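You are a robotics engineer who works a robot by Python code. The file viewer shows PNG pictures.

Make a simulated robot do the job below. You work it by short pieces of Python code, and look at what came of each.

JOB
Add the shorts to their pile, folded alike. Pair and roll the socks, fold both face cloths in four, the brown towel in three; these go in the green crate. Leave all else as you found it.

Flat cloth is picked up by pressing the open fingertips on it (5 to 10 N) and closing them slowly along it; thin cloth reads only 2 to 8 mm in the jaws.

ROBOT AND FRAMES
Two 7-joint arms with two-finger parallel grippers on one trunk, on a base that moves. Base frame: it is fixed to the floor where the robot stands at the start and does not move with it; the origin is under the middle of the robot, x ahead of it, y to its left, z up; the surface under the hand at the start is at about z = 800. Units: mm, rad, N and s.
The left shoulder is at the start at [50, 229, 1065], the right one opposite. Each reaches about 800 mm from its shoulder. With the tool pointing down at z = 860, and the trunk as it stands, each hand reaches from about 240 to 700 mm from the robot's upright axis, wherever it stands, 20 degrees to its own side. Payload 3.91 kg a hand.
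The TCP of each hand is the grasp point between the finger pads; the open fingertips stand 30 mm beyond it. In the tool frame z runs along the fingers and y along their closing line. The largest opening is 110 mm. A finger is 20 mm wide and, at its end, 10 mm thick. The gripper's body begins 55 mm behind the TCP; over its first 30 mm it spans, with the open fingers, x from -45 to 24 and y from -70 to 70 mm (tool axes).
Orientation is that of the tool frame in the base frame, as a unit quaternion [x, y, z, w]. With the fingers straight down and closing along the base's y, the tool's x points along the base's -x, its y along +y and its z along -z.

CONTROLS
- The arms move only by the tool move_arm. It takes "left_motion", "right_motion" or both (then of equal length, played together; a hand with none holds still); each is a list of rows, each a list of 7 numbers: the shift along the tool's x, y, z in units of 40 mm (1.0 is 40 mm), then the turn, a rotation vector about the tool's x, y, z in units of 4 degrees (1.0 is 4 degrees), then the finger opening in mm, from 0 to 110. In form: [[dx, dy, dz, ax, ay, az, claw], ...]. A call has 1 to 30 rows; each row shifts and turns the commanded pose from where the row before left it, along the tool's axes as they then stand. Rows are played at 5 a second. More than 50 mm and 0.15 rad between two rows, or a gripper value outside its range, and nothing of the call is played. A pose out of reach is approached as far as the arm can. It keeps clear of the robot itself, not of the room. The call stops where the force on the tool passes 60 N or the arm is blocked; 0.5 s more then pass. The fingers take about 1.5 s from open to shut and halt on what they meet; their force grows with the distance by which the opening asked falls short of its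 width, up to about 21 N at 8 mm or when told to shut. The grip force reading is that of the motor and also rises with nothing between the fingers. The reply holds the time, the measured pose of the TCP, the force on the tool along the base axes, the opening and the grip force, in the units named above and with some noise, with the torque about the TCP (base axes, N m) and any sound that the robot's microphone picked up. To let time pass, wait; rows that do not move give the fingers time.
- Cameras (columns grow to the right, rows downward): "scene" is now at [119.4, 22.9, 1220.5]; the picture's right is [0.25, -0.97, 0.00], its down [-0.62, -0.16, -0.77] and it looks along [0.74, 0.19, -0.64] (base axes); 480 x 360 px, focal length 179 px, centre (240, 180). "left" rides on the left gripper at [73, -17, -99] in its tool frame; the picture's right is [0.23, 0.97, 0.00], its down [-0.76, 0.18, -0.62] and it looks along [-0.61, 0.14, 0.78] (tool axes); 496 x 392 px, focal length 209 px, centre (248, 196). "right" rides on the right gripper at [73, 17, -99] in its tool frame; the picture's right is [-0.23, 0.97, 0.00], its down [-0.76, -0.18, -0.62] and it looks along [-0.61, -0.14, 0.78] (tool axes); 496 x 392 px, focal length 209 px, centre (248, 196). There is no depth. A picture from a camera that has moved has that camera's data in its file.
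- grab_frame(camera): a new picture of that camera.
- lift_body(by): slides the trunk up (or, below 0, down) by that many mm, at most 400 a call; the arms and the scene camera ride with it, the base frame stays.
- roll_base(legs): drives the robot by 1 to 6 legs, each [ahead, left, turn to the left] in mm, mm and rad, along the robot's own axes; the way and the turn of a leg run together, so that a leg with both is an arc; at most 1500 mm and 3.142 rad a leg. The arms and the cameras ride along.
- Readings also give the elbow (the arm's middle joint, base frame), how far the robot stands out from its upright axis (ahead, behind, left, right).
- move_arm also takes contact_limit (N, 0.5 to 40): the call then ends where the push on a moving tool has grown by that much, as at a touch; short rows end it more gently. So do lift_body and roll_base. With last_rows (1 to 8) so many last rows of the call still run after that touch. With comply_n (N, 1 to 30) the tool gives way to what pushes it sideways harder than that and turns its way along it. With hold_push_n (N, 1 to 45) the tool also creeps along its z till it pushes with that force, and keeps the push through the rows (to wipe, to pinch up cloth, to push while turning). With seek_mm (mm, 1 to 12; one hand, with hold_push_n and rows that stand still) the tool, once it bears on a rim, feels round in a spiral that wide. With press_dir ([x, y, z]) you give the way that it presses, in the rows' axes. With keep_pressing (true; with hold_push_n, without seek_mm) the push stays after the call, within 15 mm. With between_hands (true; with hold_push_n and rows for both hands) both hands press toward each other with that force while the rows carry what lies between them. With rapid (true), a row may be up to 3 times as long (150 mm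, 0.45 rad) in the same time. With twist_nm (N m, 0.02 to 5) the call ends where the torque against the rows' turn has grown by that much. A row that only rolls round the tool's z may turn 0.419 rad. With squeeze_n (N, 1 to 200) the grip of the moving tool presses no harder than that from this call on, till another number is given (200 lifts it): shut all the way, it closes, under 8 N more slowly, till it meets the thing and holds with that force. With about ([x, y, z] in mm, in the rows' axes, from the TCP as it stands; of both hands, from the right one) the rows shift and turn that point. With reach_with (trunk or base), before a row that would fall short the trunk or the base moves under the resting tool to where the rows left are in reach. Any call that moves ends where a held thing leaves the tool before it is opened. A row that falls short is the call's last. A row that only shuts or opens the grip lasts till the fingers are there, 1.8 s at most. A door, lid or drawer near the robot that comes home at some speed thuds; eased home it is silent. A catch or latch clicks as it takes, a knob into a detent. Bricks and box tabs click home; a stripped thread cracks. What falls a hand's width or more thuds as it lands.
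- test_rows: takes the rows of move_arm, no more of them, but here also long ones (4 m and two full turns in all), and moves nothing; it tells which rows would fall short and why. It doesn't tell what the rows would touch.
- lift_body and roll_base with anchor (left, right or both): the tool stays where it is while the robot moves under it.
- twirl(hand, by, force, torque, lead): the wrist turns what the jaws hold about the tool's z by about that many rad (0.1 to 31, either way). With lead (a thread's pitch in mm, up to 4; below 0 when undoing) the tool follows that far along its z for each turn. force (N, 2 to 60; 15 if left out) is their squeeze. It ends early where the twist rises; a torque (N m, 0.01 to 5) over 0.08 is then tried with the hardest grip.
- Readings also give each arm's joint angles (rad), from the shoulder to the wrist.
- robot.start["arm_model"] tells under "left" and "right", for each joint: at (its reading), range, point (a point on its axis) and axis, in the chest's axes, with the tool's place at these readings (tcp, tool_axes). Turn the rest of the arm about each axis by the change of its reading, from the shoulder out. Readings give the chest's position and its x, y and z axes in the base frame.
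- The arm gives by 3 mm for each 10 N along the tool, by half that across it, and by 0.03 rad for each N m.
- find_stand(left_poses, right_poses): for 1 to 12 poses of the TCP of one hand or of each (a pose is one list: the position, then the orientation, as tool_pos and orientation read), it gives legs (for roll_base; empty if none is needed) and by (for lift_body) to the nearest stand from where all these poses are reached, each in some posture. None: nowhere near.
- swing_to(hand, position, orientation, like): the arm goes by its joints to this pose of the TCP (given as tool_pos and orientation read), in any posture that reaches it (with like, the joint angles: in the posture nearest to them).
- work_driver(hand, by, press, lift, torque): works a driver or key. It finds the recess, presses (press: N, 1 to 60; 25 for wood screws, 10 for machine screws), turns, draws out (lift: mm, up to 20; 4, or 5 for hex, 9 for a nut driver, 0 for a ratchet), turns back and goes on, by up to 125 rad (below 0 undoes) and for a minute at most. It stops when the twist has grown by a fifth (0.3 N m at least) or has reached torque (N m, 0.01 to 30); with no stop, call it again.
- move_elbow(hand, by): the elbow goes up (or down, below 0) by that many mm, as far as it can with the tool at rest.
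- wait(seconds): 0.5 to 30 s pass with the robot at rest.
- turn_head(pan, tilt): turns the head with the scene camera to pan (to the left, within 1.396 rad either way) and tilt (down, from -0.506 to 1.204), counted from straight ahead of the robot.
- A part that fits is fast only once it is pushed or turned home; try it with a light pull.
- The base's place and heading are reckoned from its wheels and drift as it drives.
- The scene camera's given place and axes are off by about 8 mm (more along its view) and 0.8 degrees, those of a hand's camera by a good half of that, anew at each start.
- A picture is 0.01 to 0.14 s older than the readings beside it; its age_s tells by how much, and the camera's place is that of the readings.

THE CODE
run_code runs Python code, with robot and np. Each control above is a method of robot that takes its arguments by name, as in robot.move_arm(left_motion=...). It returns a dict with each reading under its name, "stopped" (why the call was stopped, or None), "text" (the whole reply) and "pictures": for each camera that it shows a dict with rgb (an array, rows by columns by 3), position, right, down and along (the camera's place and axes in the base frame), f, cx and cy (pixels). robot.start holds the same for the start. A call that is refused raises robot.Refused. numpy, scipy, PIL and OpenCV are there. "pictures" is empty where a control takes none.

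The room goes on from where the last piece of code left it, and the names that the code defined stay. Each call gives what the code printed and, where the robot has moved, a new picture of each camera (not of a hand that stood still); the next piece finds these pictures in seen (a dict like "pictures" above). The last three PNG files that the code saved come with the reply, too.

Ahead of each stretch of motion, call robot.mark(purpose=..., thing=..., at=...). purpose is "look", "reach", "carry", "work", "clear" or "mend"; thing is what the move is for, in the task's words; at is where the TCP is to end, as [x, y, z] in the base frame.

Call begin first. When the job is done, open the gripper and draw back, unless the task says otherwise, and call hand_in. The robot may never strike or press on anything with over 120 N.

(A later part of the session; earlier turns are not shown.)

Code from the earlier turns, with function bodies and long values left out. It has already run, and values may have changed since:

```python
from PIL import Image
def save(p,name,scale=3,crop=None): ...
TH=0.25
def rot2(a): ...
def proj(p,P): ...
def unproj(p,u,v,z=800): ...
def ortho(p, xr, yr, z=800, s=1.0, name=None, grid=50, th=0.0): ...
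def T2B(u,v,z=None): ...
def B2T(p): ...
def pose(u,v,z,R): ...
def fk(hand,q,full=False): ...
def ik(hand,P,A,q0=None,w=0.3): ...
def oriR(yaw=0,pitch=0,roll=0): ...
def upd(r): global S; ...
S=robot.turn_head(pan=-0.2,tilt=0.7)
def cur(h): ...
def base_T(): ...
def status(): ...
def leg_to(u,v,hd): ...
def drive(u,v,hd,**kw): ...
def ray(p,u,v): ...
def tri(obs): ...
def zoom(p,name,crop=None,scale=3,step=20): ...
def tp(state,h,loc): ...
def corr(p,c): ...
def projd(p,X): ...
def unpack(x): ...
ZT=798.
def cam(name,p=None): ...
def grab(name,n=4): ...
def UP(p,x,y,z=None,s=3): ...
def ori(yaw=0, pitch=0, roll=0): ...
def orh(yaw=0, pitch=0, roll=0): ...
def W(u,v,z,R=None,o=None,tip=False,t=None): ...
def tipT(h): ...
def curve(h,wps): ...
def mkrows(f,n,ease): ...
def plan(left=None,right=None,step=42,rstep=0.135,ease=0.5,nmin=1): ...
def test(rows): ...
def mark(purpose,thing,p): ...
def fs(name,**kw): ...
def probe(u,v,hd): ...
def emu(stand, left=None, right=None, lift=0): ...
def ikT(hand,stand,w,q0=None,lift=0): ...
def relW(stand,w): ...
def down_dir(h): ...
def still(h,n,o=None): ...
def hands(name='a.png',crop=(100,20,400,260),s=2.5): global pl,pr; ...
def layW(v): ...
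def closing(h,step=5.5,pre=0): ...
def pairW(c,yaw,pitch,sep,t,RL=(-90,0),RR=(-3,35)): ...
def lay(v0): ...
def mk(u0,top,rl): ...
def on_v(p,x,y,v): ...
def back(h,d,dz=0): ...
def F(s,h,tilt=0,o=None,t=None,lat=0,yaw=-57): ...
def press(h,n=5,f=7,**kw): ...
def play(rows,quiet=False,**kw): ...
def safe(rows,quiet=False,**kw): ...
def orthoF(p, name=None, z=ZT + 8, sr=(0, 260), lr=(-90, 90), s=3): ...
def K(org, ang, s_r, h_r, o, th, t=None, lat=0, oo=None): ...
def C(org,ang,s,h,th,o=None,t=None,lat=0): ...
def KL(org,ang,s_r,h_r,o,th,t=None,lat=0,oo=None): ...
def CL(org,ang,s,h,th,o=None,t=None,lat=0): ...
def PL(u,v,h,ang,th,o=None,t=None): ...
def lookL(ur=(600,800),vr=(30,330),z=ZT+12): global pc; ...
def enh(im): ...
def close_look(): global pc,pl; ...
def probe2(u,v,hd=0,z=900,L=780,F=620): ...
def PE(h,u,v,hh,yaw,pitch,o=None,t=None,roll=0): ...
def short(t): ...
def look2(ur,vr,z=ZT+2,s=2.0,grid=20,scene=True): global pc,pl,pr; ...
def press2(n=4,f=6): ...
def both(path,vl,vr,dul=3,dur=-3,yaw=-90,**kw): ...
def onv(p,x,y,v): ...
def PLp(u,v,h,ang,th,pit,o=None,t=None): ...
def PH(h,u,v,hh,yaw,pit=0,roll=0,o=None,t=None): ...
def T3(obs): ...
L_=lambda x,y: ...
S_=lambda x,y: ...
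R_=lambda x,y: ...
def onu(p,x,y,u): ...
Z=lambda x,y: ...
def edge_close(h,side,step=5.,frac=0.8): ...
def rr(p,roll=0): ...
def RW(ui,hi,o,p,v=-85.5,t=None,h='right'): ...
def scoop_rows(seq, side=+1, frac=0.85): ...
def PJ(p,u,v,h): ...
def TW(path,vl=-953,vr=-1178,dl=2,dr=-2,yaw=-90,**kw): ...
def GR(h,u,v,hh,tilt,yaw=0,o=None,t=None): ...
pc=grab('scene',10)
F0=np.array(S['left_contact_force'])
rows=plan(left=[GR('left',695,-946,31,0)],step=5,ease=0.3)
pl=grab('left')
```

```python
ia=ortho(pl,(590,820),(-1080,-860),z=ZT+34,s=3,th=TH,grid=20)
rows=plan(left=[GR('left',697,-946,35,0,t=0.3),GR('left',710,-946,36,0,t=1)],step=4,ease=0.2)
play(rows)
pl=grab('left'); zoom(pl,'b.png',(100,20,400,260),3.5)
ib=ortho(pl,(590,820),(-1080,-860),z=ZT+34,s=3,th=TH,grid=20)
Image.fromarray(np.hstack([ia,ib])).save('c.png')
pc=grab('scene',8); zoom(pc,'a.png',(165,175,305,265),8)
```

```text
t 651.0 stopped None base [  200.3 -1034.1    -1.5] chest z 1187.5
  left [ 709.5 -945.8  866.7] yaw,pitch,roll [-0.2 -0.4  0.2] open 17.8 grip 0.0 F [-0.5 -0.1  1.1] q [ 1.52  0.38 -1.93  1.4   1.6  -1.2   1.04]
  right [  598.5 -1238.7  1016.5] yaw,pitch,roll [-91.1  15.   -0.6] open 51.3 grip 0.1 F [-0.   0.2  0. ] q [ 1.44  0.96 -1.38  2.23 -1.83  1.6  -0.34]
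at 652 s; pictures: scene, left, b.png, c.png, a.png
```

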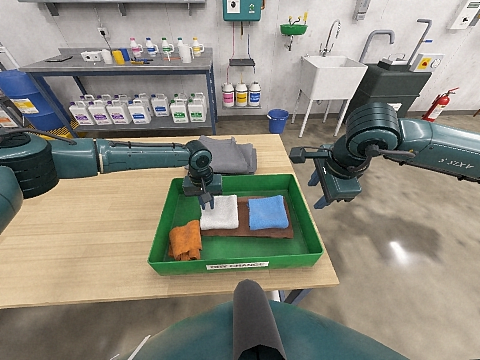

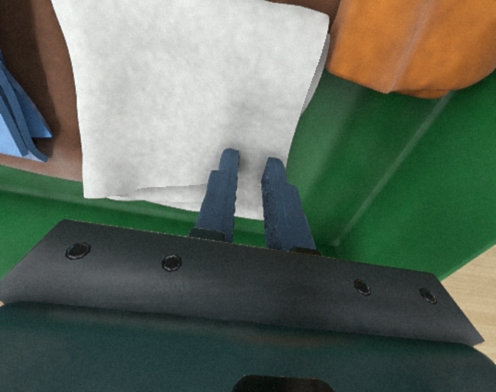

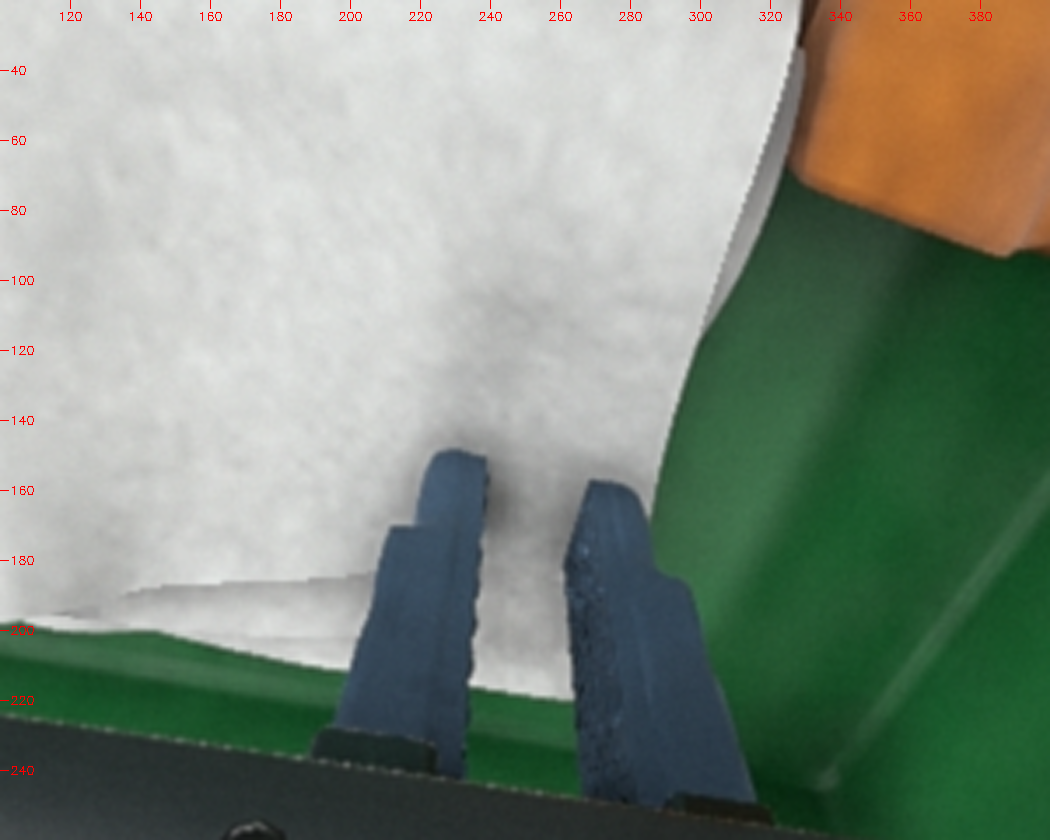

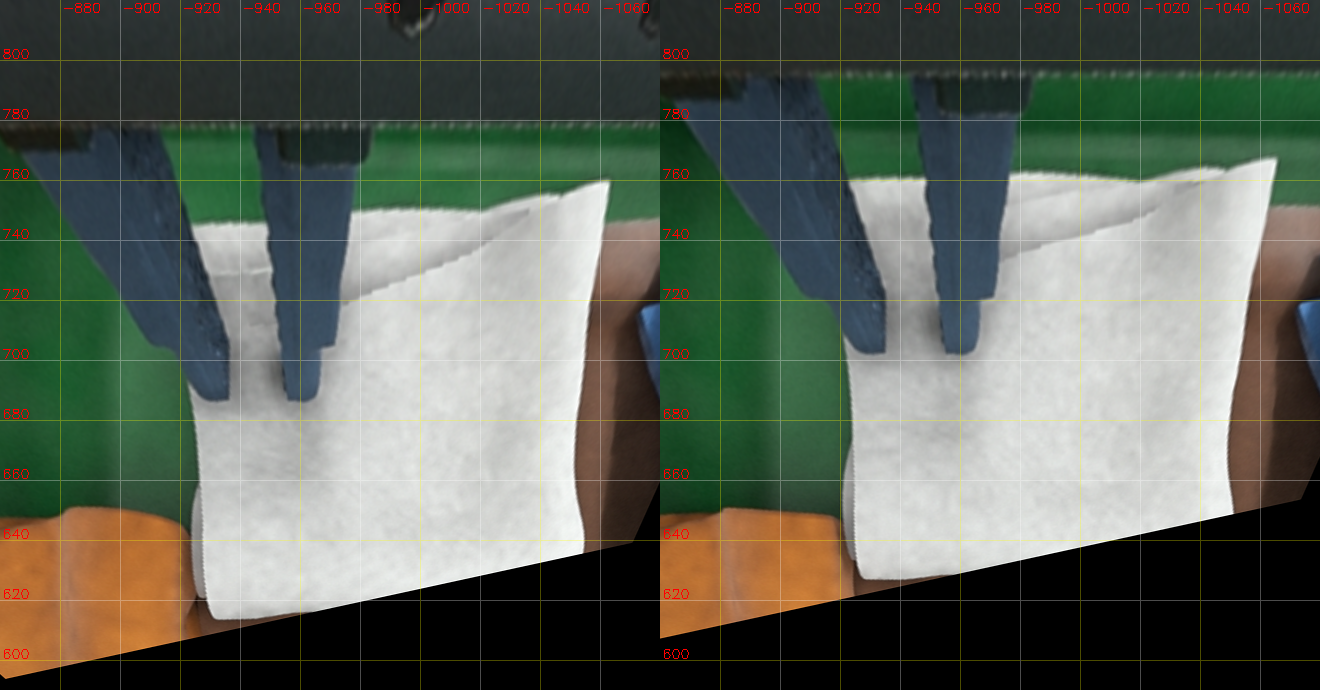

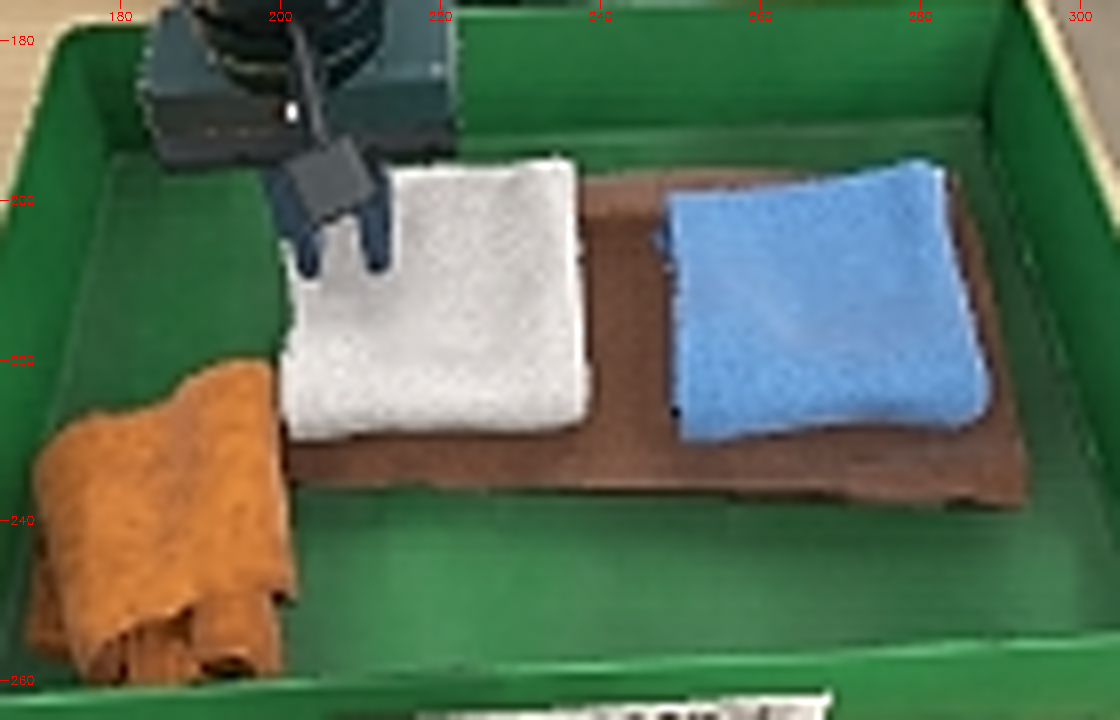

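```python
mark('mend','white face cloth',(745,-940,ZT+72))
safe(plan(left=[GR('left',711,-942,47,0,o=24,t=0.35),GR('left',716,-929,48,0,o=38,t=0.7),GR('left',717,-928,35,0,o=38,t=1)],step=8,ease=0.2,nmin=8))
pl=grab('left'); zoom(pl,'b.png',(150,60,370,260),4.5)
```

```text
t 654.0 stopped None base [  200.4 -1034.1    -1.5] chest z 1186.5
  left [ 717.3 -927.6  866.2] yaw,pitch,roll [ 0.3  0.2 -0.3] open 38.5 grip 0.1 F [0.5 0.2 1.3] q [ 1.54  0.42 -1.95  1.4   1.61 -1.18  1.01]
  right [  598.6 -1238.6  1016.4] yaw,pitch,roll [-91.1  15.   -0.6] open 51.3 grip 0.0 F [0.  0.2 0. ] q [ 1.44  0.96 -1.38  2.23 -1.82  1.61 -0.34]
at 654 s; pictures: scene, left, b.png
```

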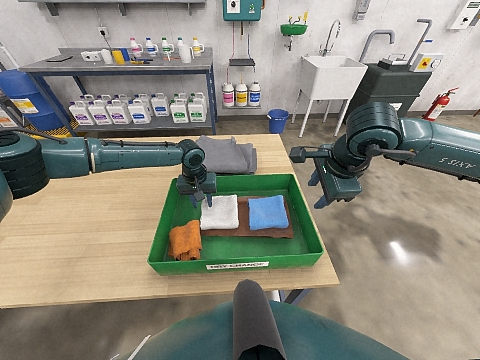

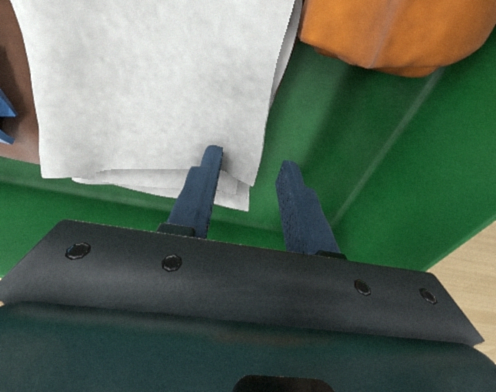

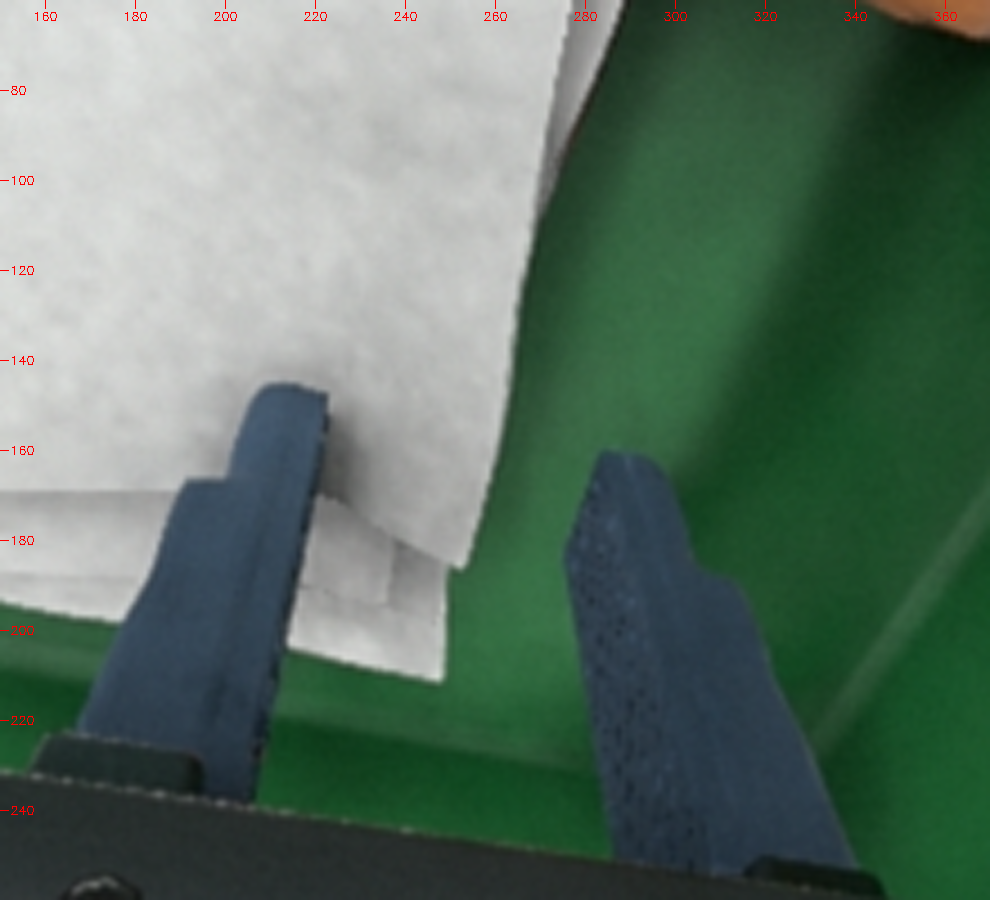

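```python
play({'left':edge_close('left',-1,step=5.5,frac=1.0)})
t=tipT('left'); print(t)
safe(plan(left=[GR('left',t[0]+3,t[1]+3,46,0)],step=5,ease=0.3))
pl=grab('left'); zoom(pl,'b.png',(130,20,370,260),4.2)
ortho(pl,(590,820),(-1080,-860),z=ZT+34,s=3,th=TH,grid=20,name='c.png');
```

```text
t 655.9 stopped None base [  200.4 -1034.1    -1.5] chest z 1186.5
  left [ 717.2 -941.4  866.5] yaw,pitch,roll [ 0.2  0.3 -0.4] open 9.5 grip 21.1 F [-0.1  0.1  1.4] q [ 1.53  0.39 -1.94  1.38  1.6  -1.18  1.02]
  right [  598.6 -1238.7  1016.4] yaw,pitch,roll [-91.1  15.   -0.6] open 51.3 grip 0.1 F [-0.   0.2  0. ] q [ 1.44  0.96 -1.38  2.23 -1.82  1.61 -0.34]
[ 717.34568118 -941.6021797   836.50108005]
t 656.9 stopped None base [  200.4 -1034.1    -1.5] chest z 1186.4
  left [ 720.7 -939.4  876.8] yaw,pitch,roll [ 0.2 -0.3  0.2] open 9.5 grip 21.5 F [ 0.3 -0.1 -0.1] q [ 1.54  0.39 -1.92  1.37  1.62 -1.22  1.  ]
  right [  598.6 -1238.7  1016.4] yaw,pitch,roll [-91.1  14.9  -0.5] open 51.3 grip 0.0 F [0.  0.2 0. ] q [ 1.44  0.96 -1.38  2.23 -1.82  1.61 -0.34]
at 657 s; pictures: scene, left, b.png, c.png
```

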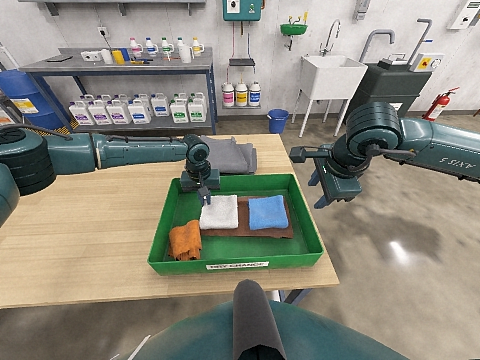

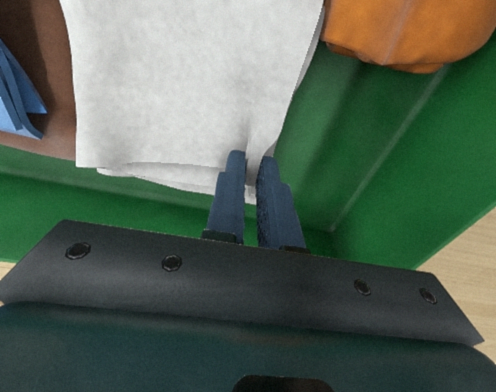

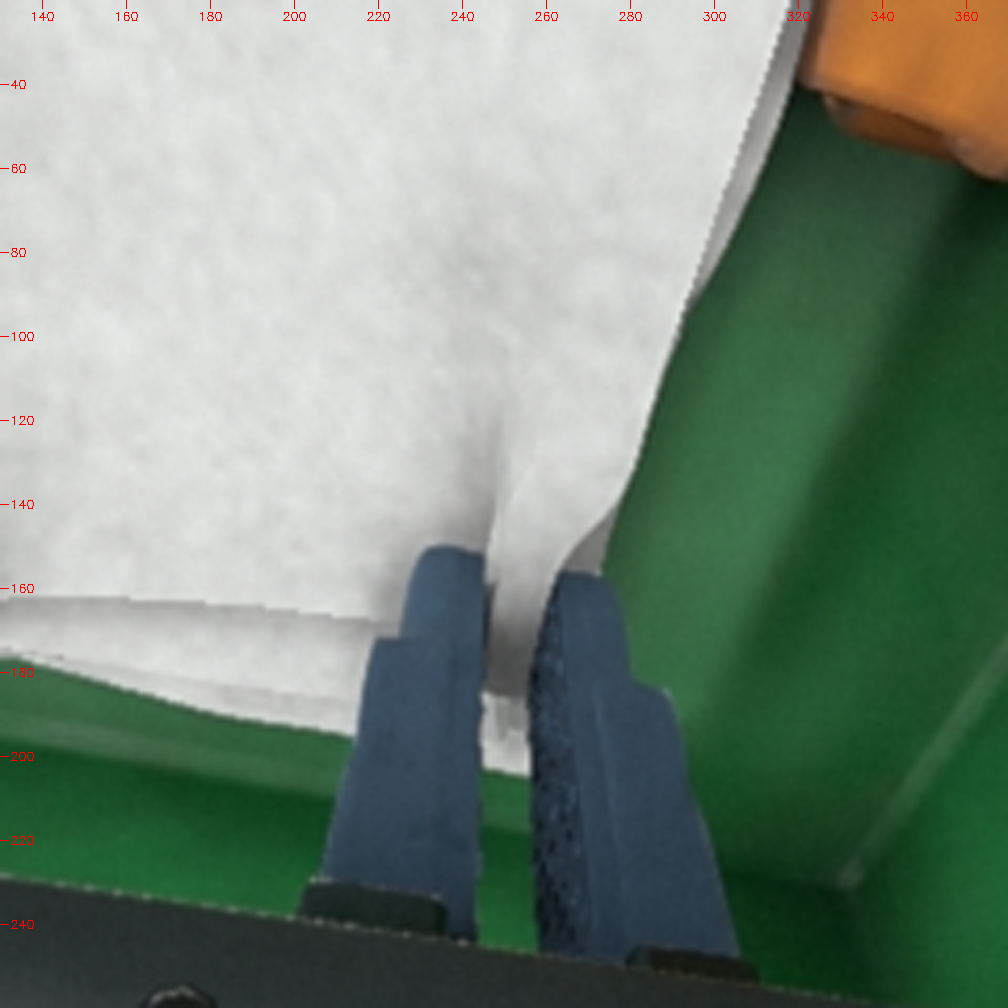

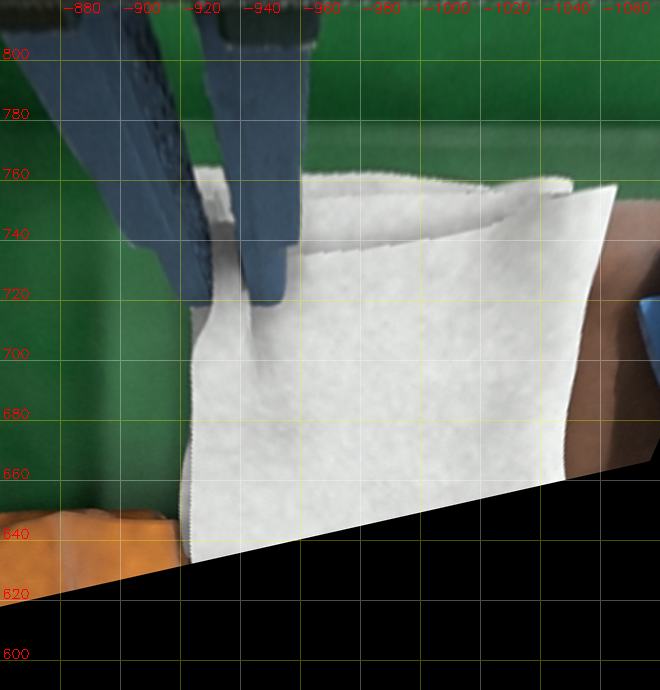

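```python
status()
pl=grab('left'); ia=ortho(pl,(590,820),(-1080,-860),z=ZT+30,s=3,th=TH,grid=20)
pc0=grab('scene',8)
safe(plan(left=[GR('left',738,-939,49,0)],step=5,ease=0.3))
pl=grab('left'); zoom(pl,'b.png',(100,0,370,260),3.8)
ib=ortho(pl,(590,820),(-1080,-860),z=ZT+30,s=3,th=TH,grid=20)
Image.fromarray(np.hstack([ia,ib])).save('c.png')
pc=grab('scene',8); Image.fromarray(np.vstack([zoom(pc0,None,(165,180,305,250),8),zoom(pc,None,(165,180,305,250),8)])).save('a.png')
```

```text
t 656.9 stopped None base [  200.4 -1034.1    -1.5] chest z 1186.4
  left [ 720.7 -939.4  876.8] yaw,pitch,roll [ 0.2 -0.3  0.2] open 9.5 grip 21.5 F [ 0.3 -0.1 -0.1] q [ 1.54  0.39 -1.92  1.37  1.62 -1.22  1.  ]
  right [  598.6 -1238.7  1016.4] yaw,pitch,roll [-91.1  14.9  -0.5] open 51.3 grip 0.0 F [0.  0.2 0. ] q [ 1.44  0.96 -1.38  2.23 -1.82  1.61 -0.34]
t 657.9 stopped None base [  200.4 -1034.1    -1.5] chest z 1186.5
  left [ 738.2 -938.1  880.8] yaw,pitch,roll [0.2 0.3 0.2] open 9.5 grip 21.1 F [-0.1 -0.4 -0.2] q [ 1.54  0.36 -1.91  1.29  1.64 -1.23  0.95]
  right [  598.7 -1238.6  1016.3] yaw,pitch,roll [-91.1  14.9  -0.5] open 51.3 grip 0.0 F [0.1 0.3 0. ] q [ 1.44  0.96 -1.38  2.23 -1.82  1.61 -0.34]
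at 658 s; pictures: scene, left, b.png, c.png, a.png
```

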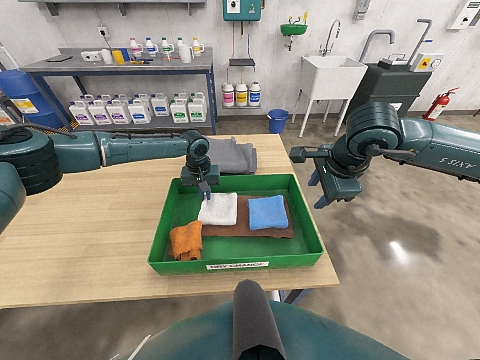

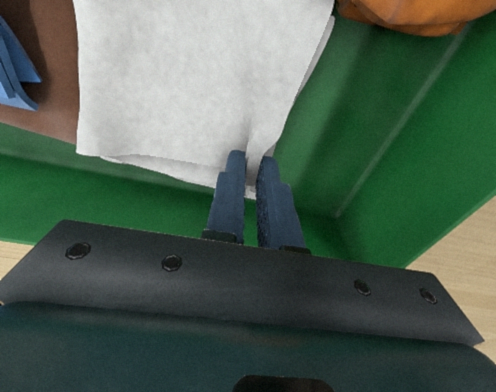

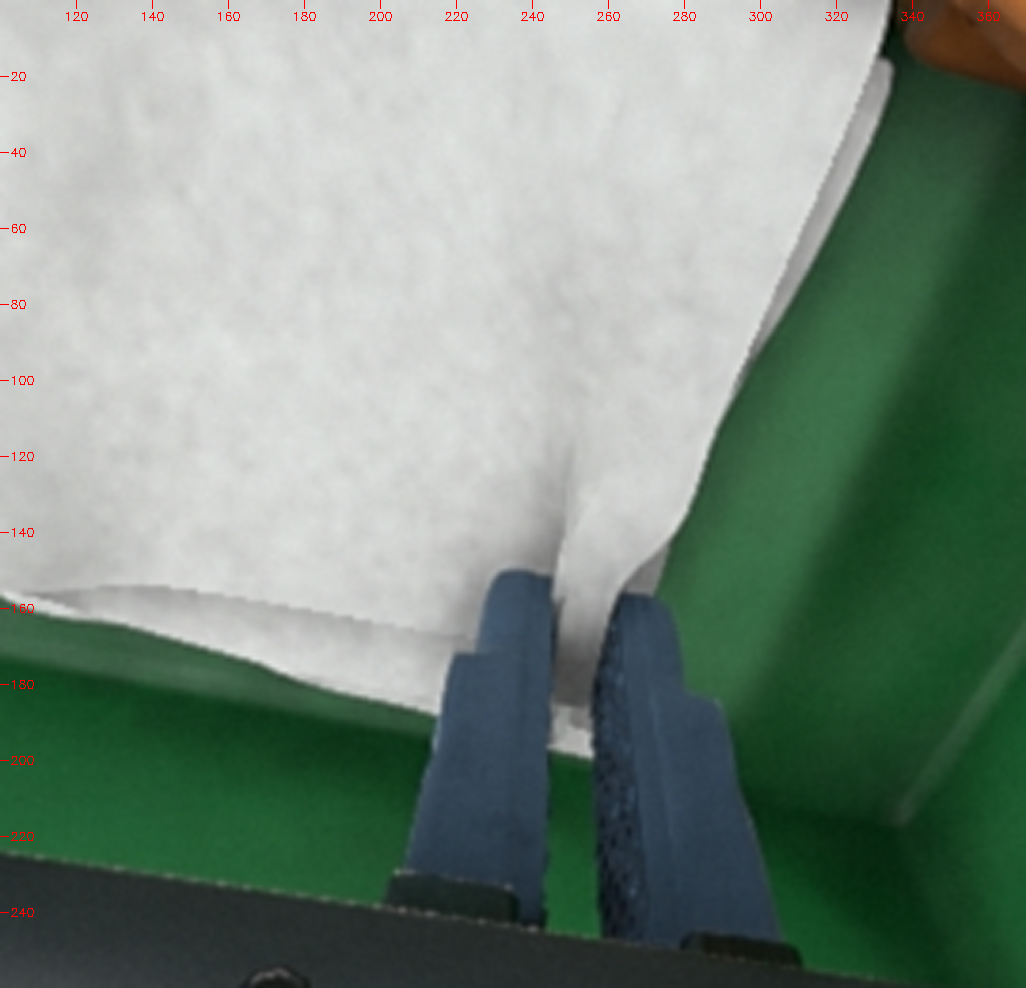

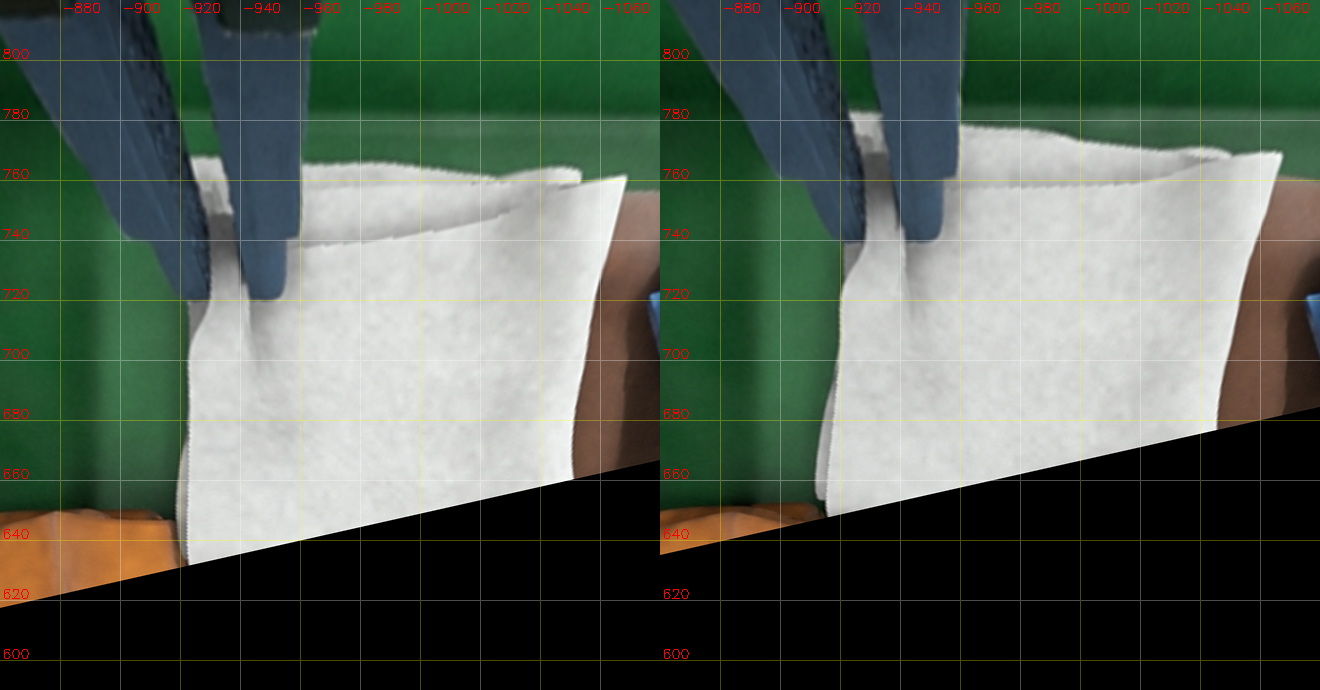

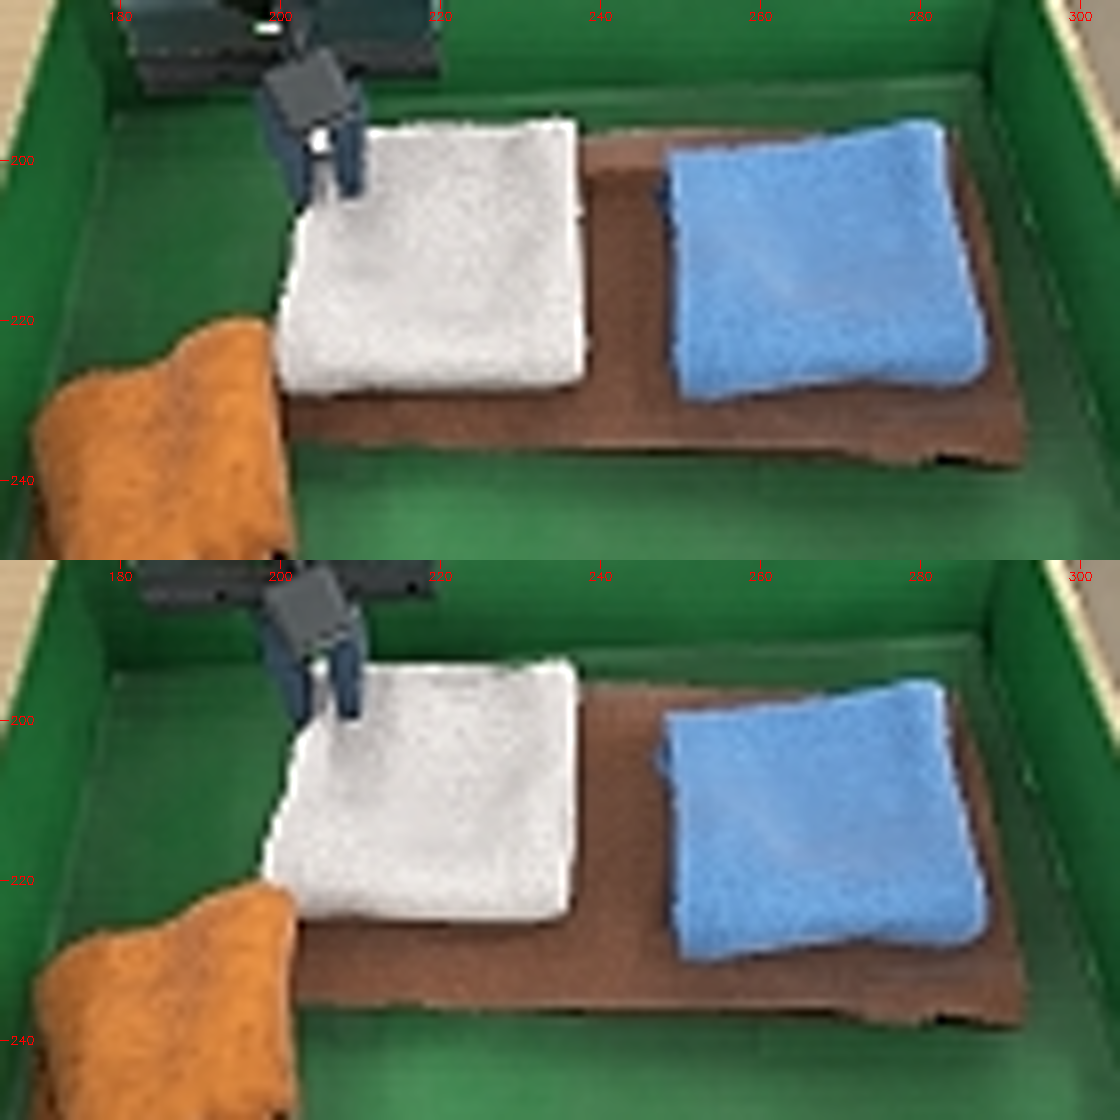

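```python
mark('clear','white face cloth',(715,-925,ZT+150))
safe(plan(left=[GR('left',738,-936,46,0,o=18,t=0.2),GR('left',738,-925,48,0,o=40,t=0.5),GR('left',734,-924,75,0,o=44,t=0.75),GR('left',722,-924,120,0,o=60,t=1)],step=16,ease=0.2,nmin=11))
pl=grab('left',6); zoom(pl,'b.png',(100,0,330,200),5)
ortho(pl,(590,830),(-1100,-860),z=ZT+32,s=3.5,th=TH,grid=20,name='c.png')
pc=grab('scene',8); zoom(pc,'a.png',(145,170,325,280),7)
```

```text
t 661.4 stopped None base [  200.4 -1034.1    -1.5] chest z 1188.1
  left [ 721.7 -923.5  951.6] yaw,pitch,roll [-0.2  0.1 -0.5] open 59.6 grip 0.1 F [ 0.6 -0.2 -0.2] q [ 1.67  0.47 -1.86  1.46  1.69 -1.33  0.98]
  right [  598.6 -1238.7  1016.3] yaw,pitch,roll [-91.1  14.9  -0.5] open 51.3 grip 0.0 F [ 0.   0.1 -0.1] q [ 1.44  0.96 -1.38  2.23 -1.83  1.6  -0.34]
at 661 s; pictures: scene, left, b.png, c.png, a.png
```

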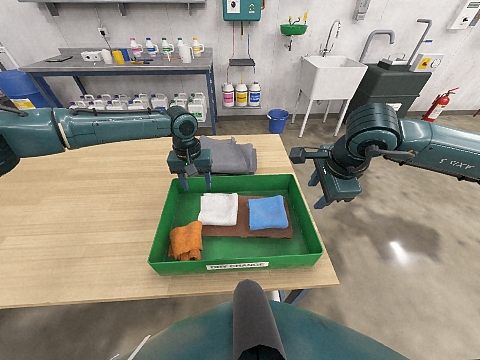

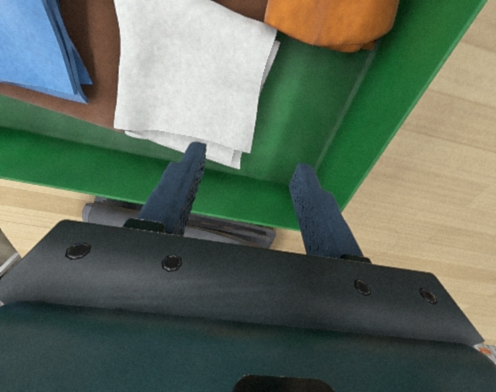

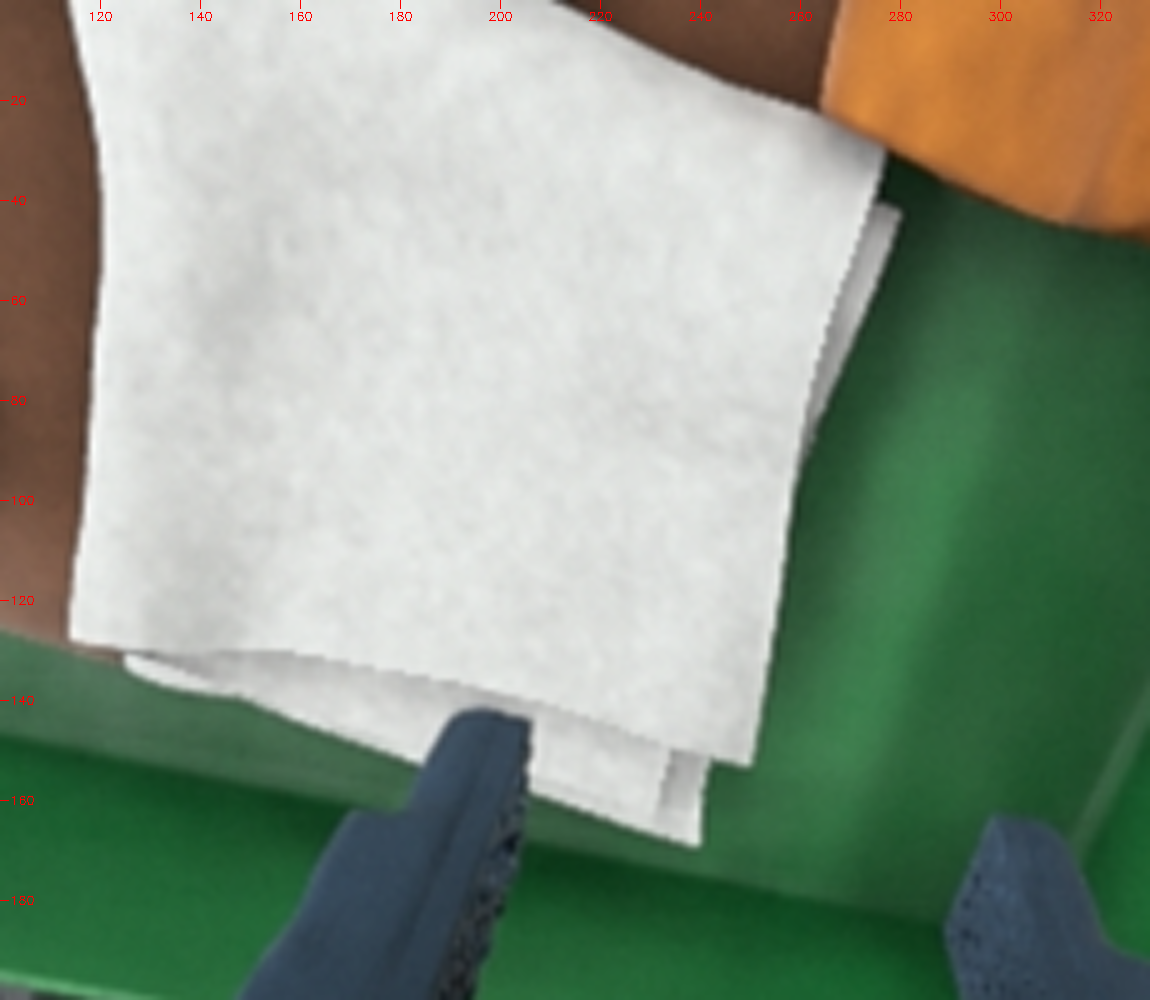

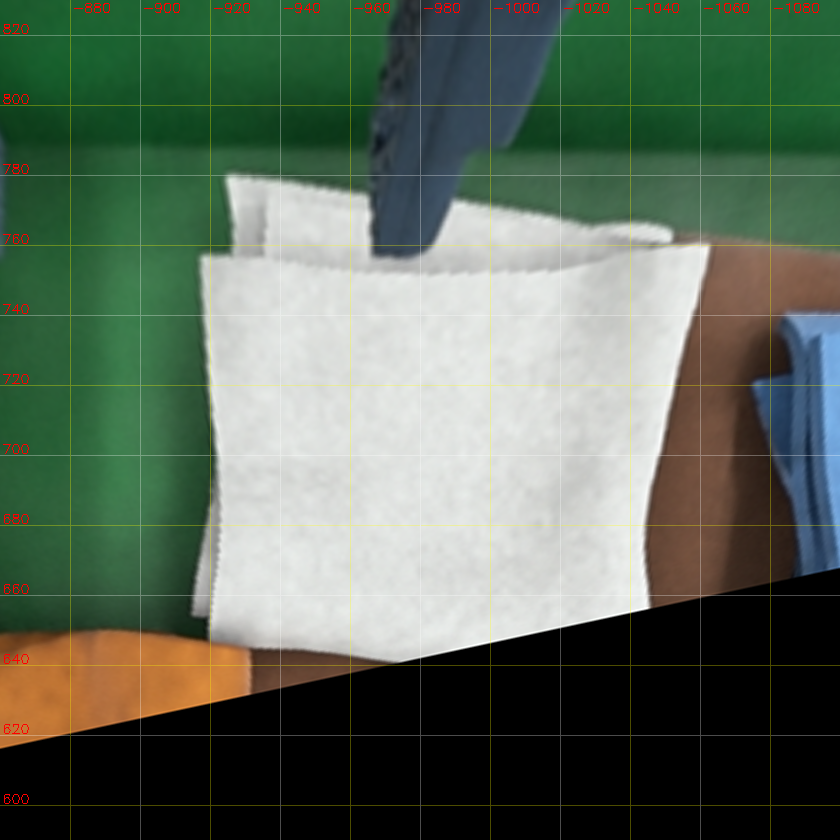

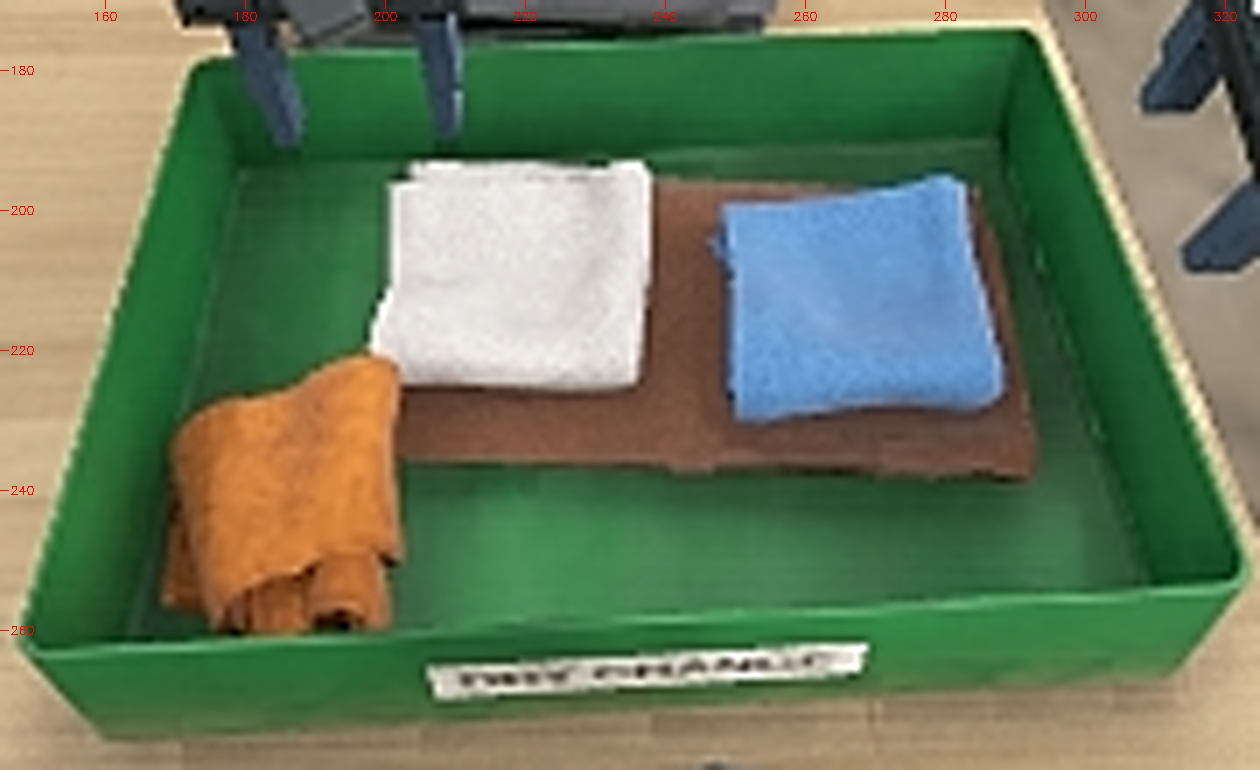

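```python
mark('clear','green crate',(590,-800,ZT+250))
safe(plan(left=[GR('left',690,-890,185,0,o=70,t=0.4),GR('left',590,-800,220,0,o=80,t=1)],step=30))
pc=grab('scene',12); pl=grab('left',6); pr=grab('right',6)
zoom(pc,'a.png',(140,120,335,285),6.5)
ortho(pc,(480,1260),(-1300,-740),z=ZT+30,s=1.5,th=TH,grid=50,name='b.png')
Image.fromarray(np.hstack([zoom(pl,None,(0,0,260,260),3),zoom(pr,None,(130,0,420,260),3)])).save('c.png')
print('rim',[UP(pc,*xy,886,s=1)[:2] for xy in [(147.5,262.5),(323,253),(293,174)]])
```

```text
t 664.0 stopped None base [  200.4 -1034.1    -1.5] chest z 1188.1
  left [ 590.2 -801.2 1052.3] yaw,pitch,roll [-0.2 -0.   0. ] open 80.5 grip 0.0 F [ 0.1 -0.   0.2] q [ 1.96  1.05 -1.84  2.1   1.77 -1.54  1.04]
  right [  598.6 -1238.8  1016.3] yaw,pitch,roll [-91.1  14.9  -0.5] open 51.3 grip 0.1 F [ 0.4  0.3 -0.5] q [ 1.44  0.96 -1.38  2.23 -1.83  1.6  -0.34]
rim [array([ 509.5, -818.7]), array([  503.2, -1253.5]), array([  796.1, -1259.3])]
at 664 s; pictures: scene, left, a.png, b.png, c.png
```

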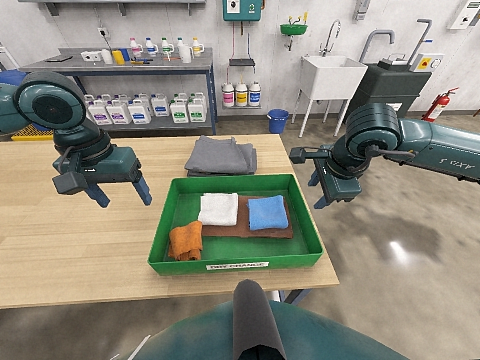

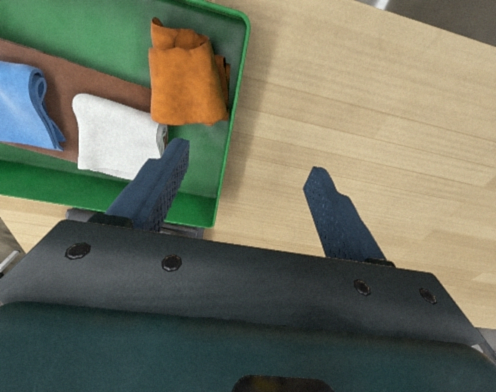

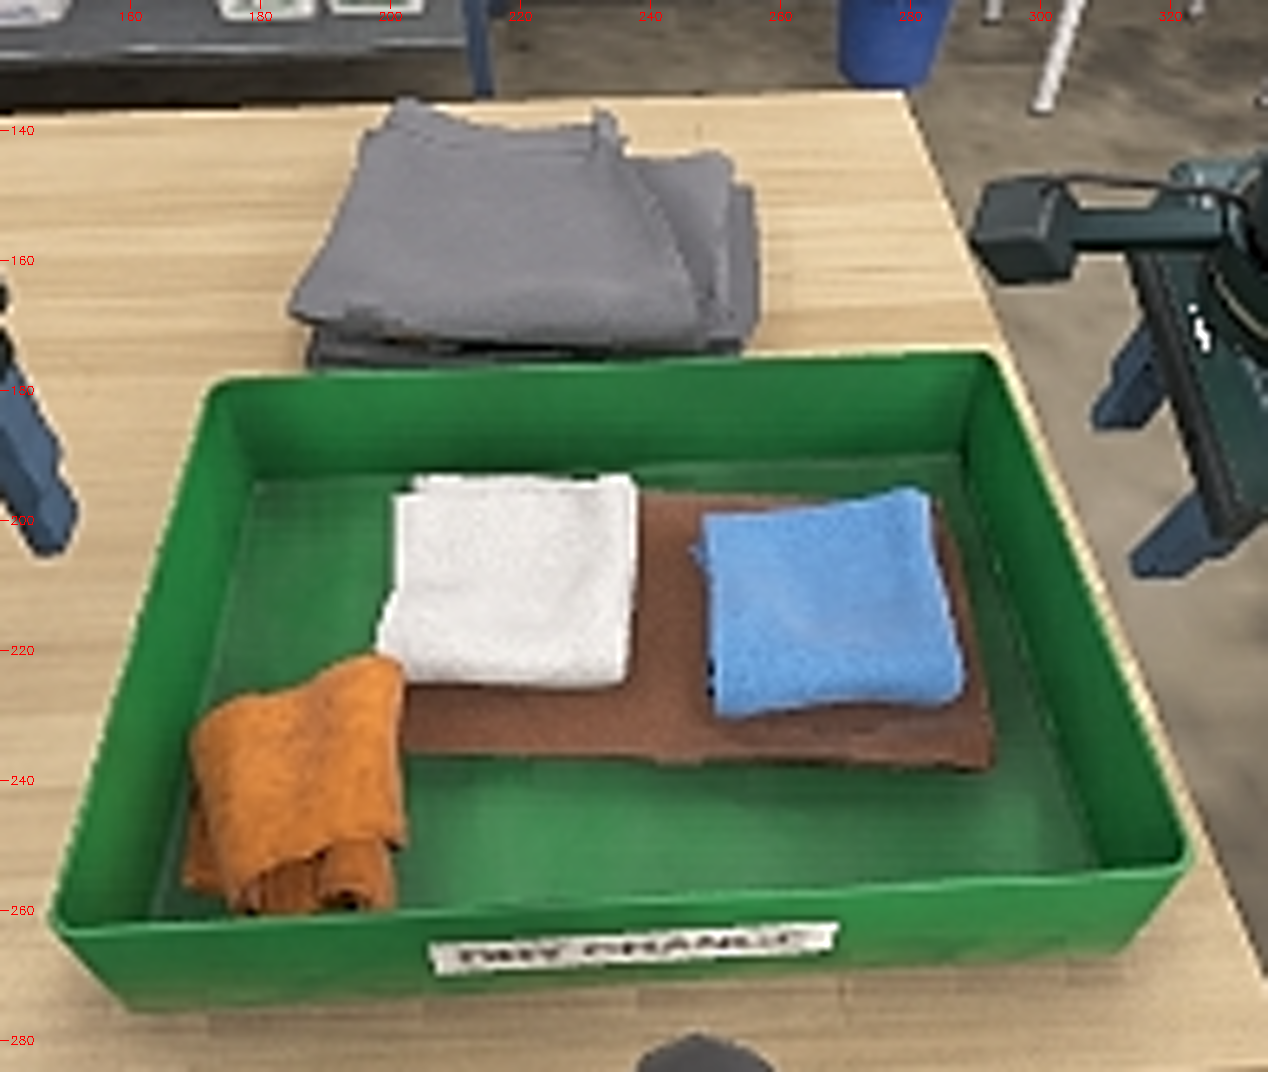

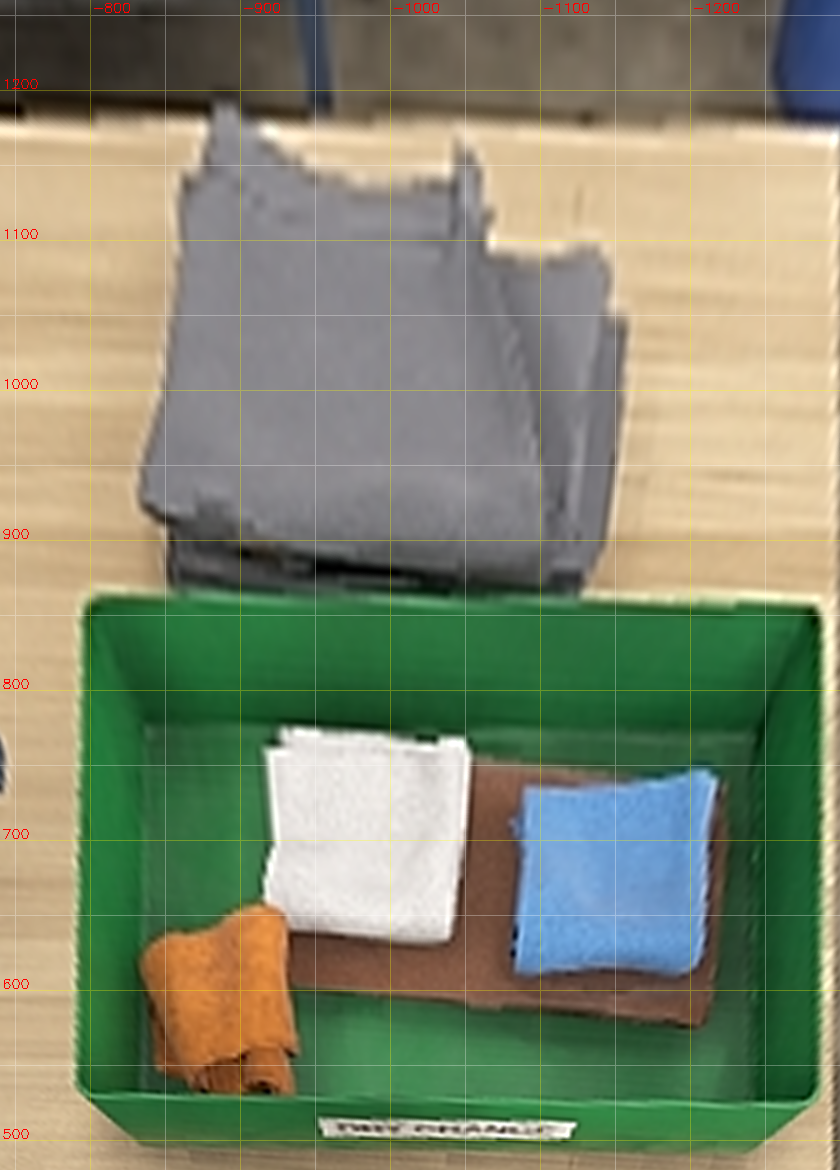

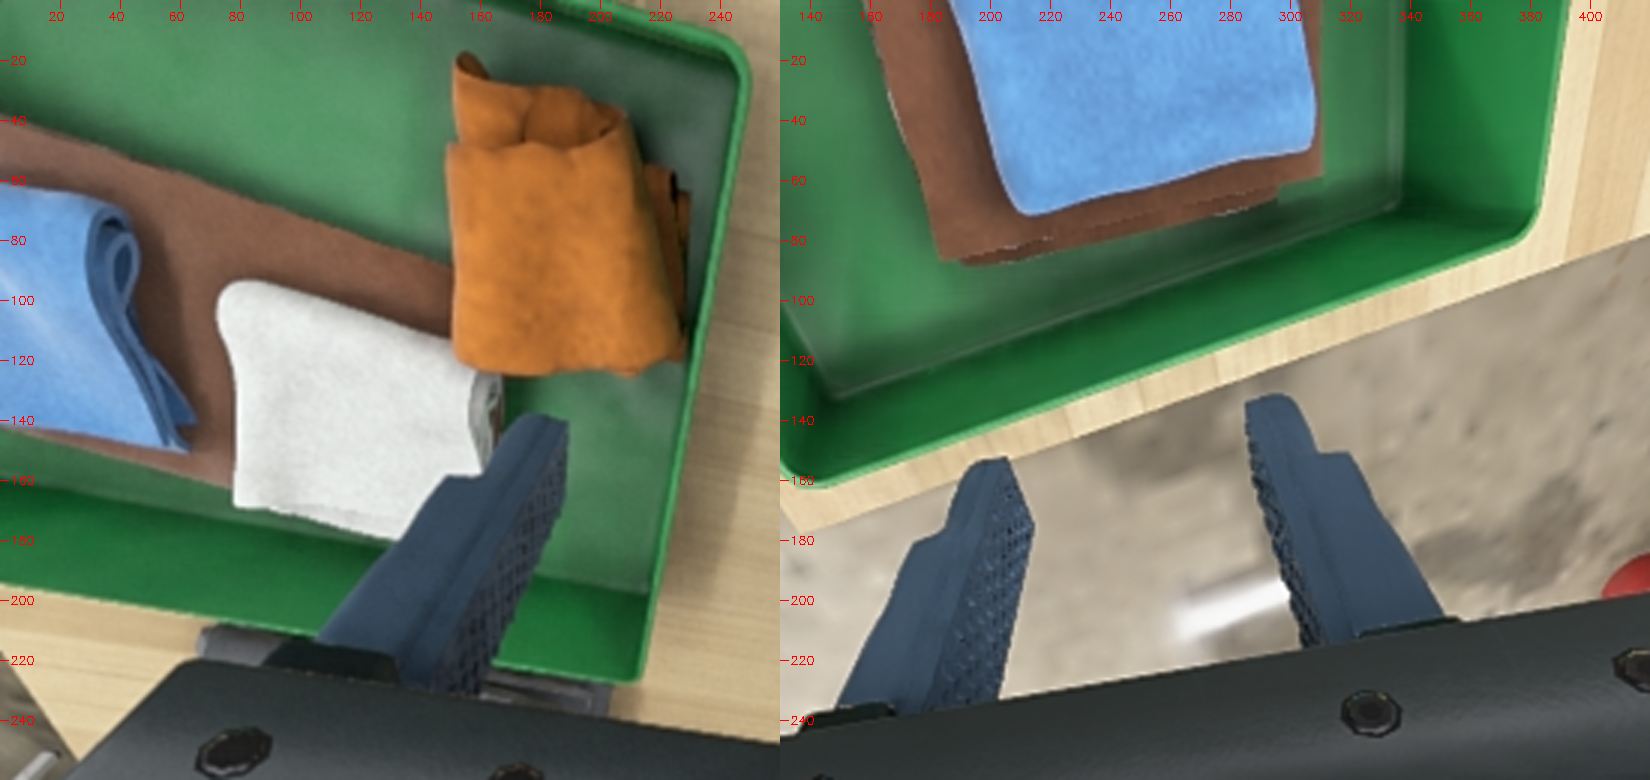

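Request:
hand_in()

```text
Handed in.
```

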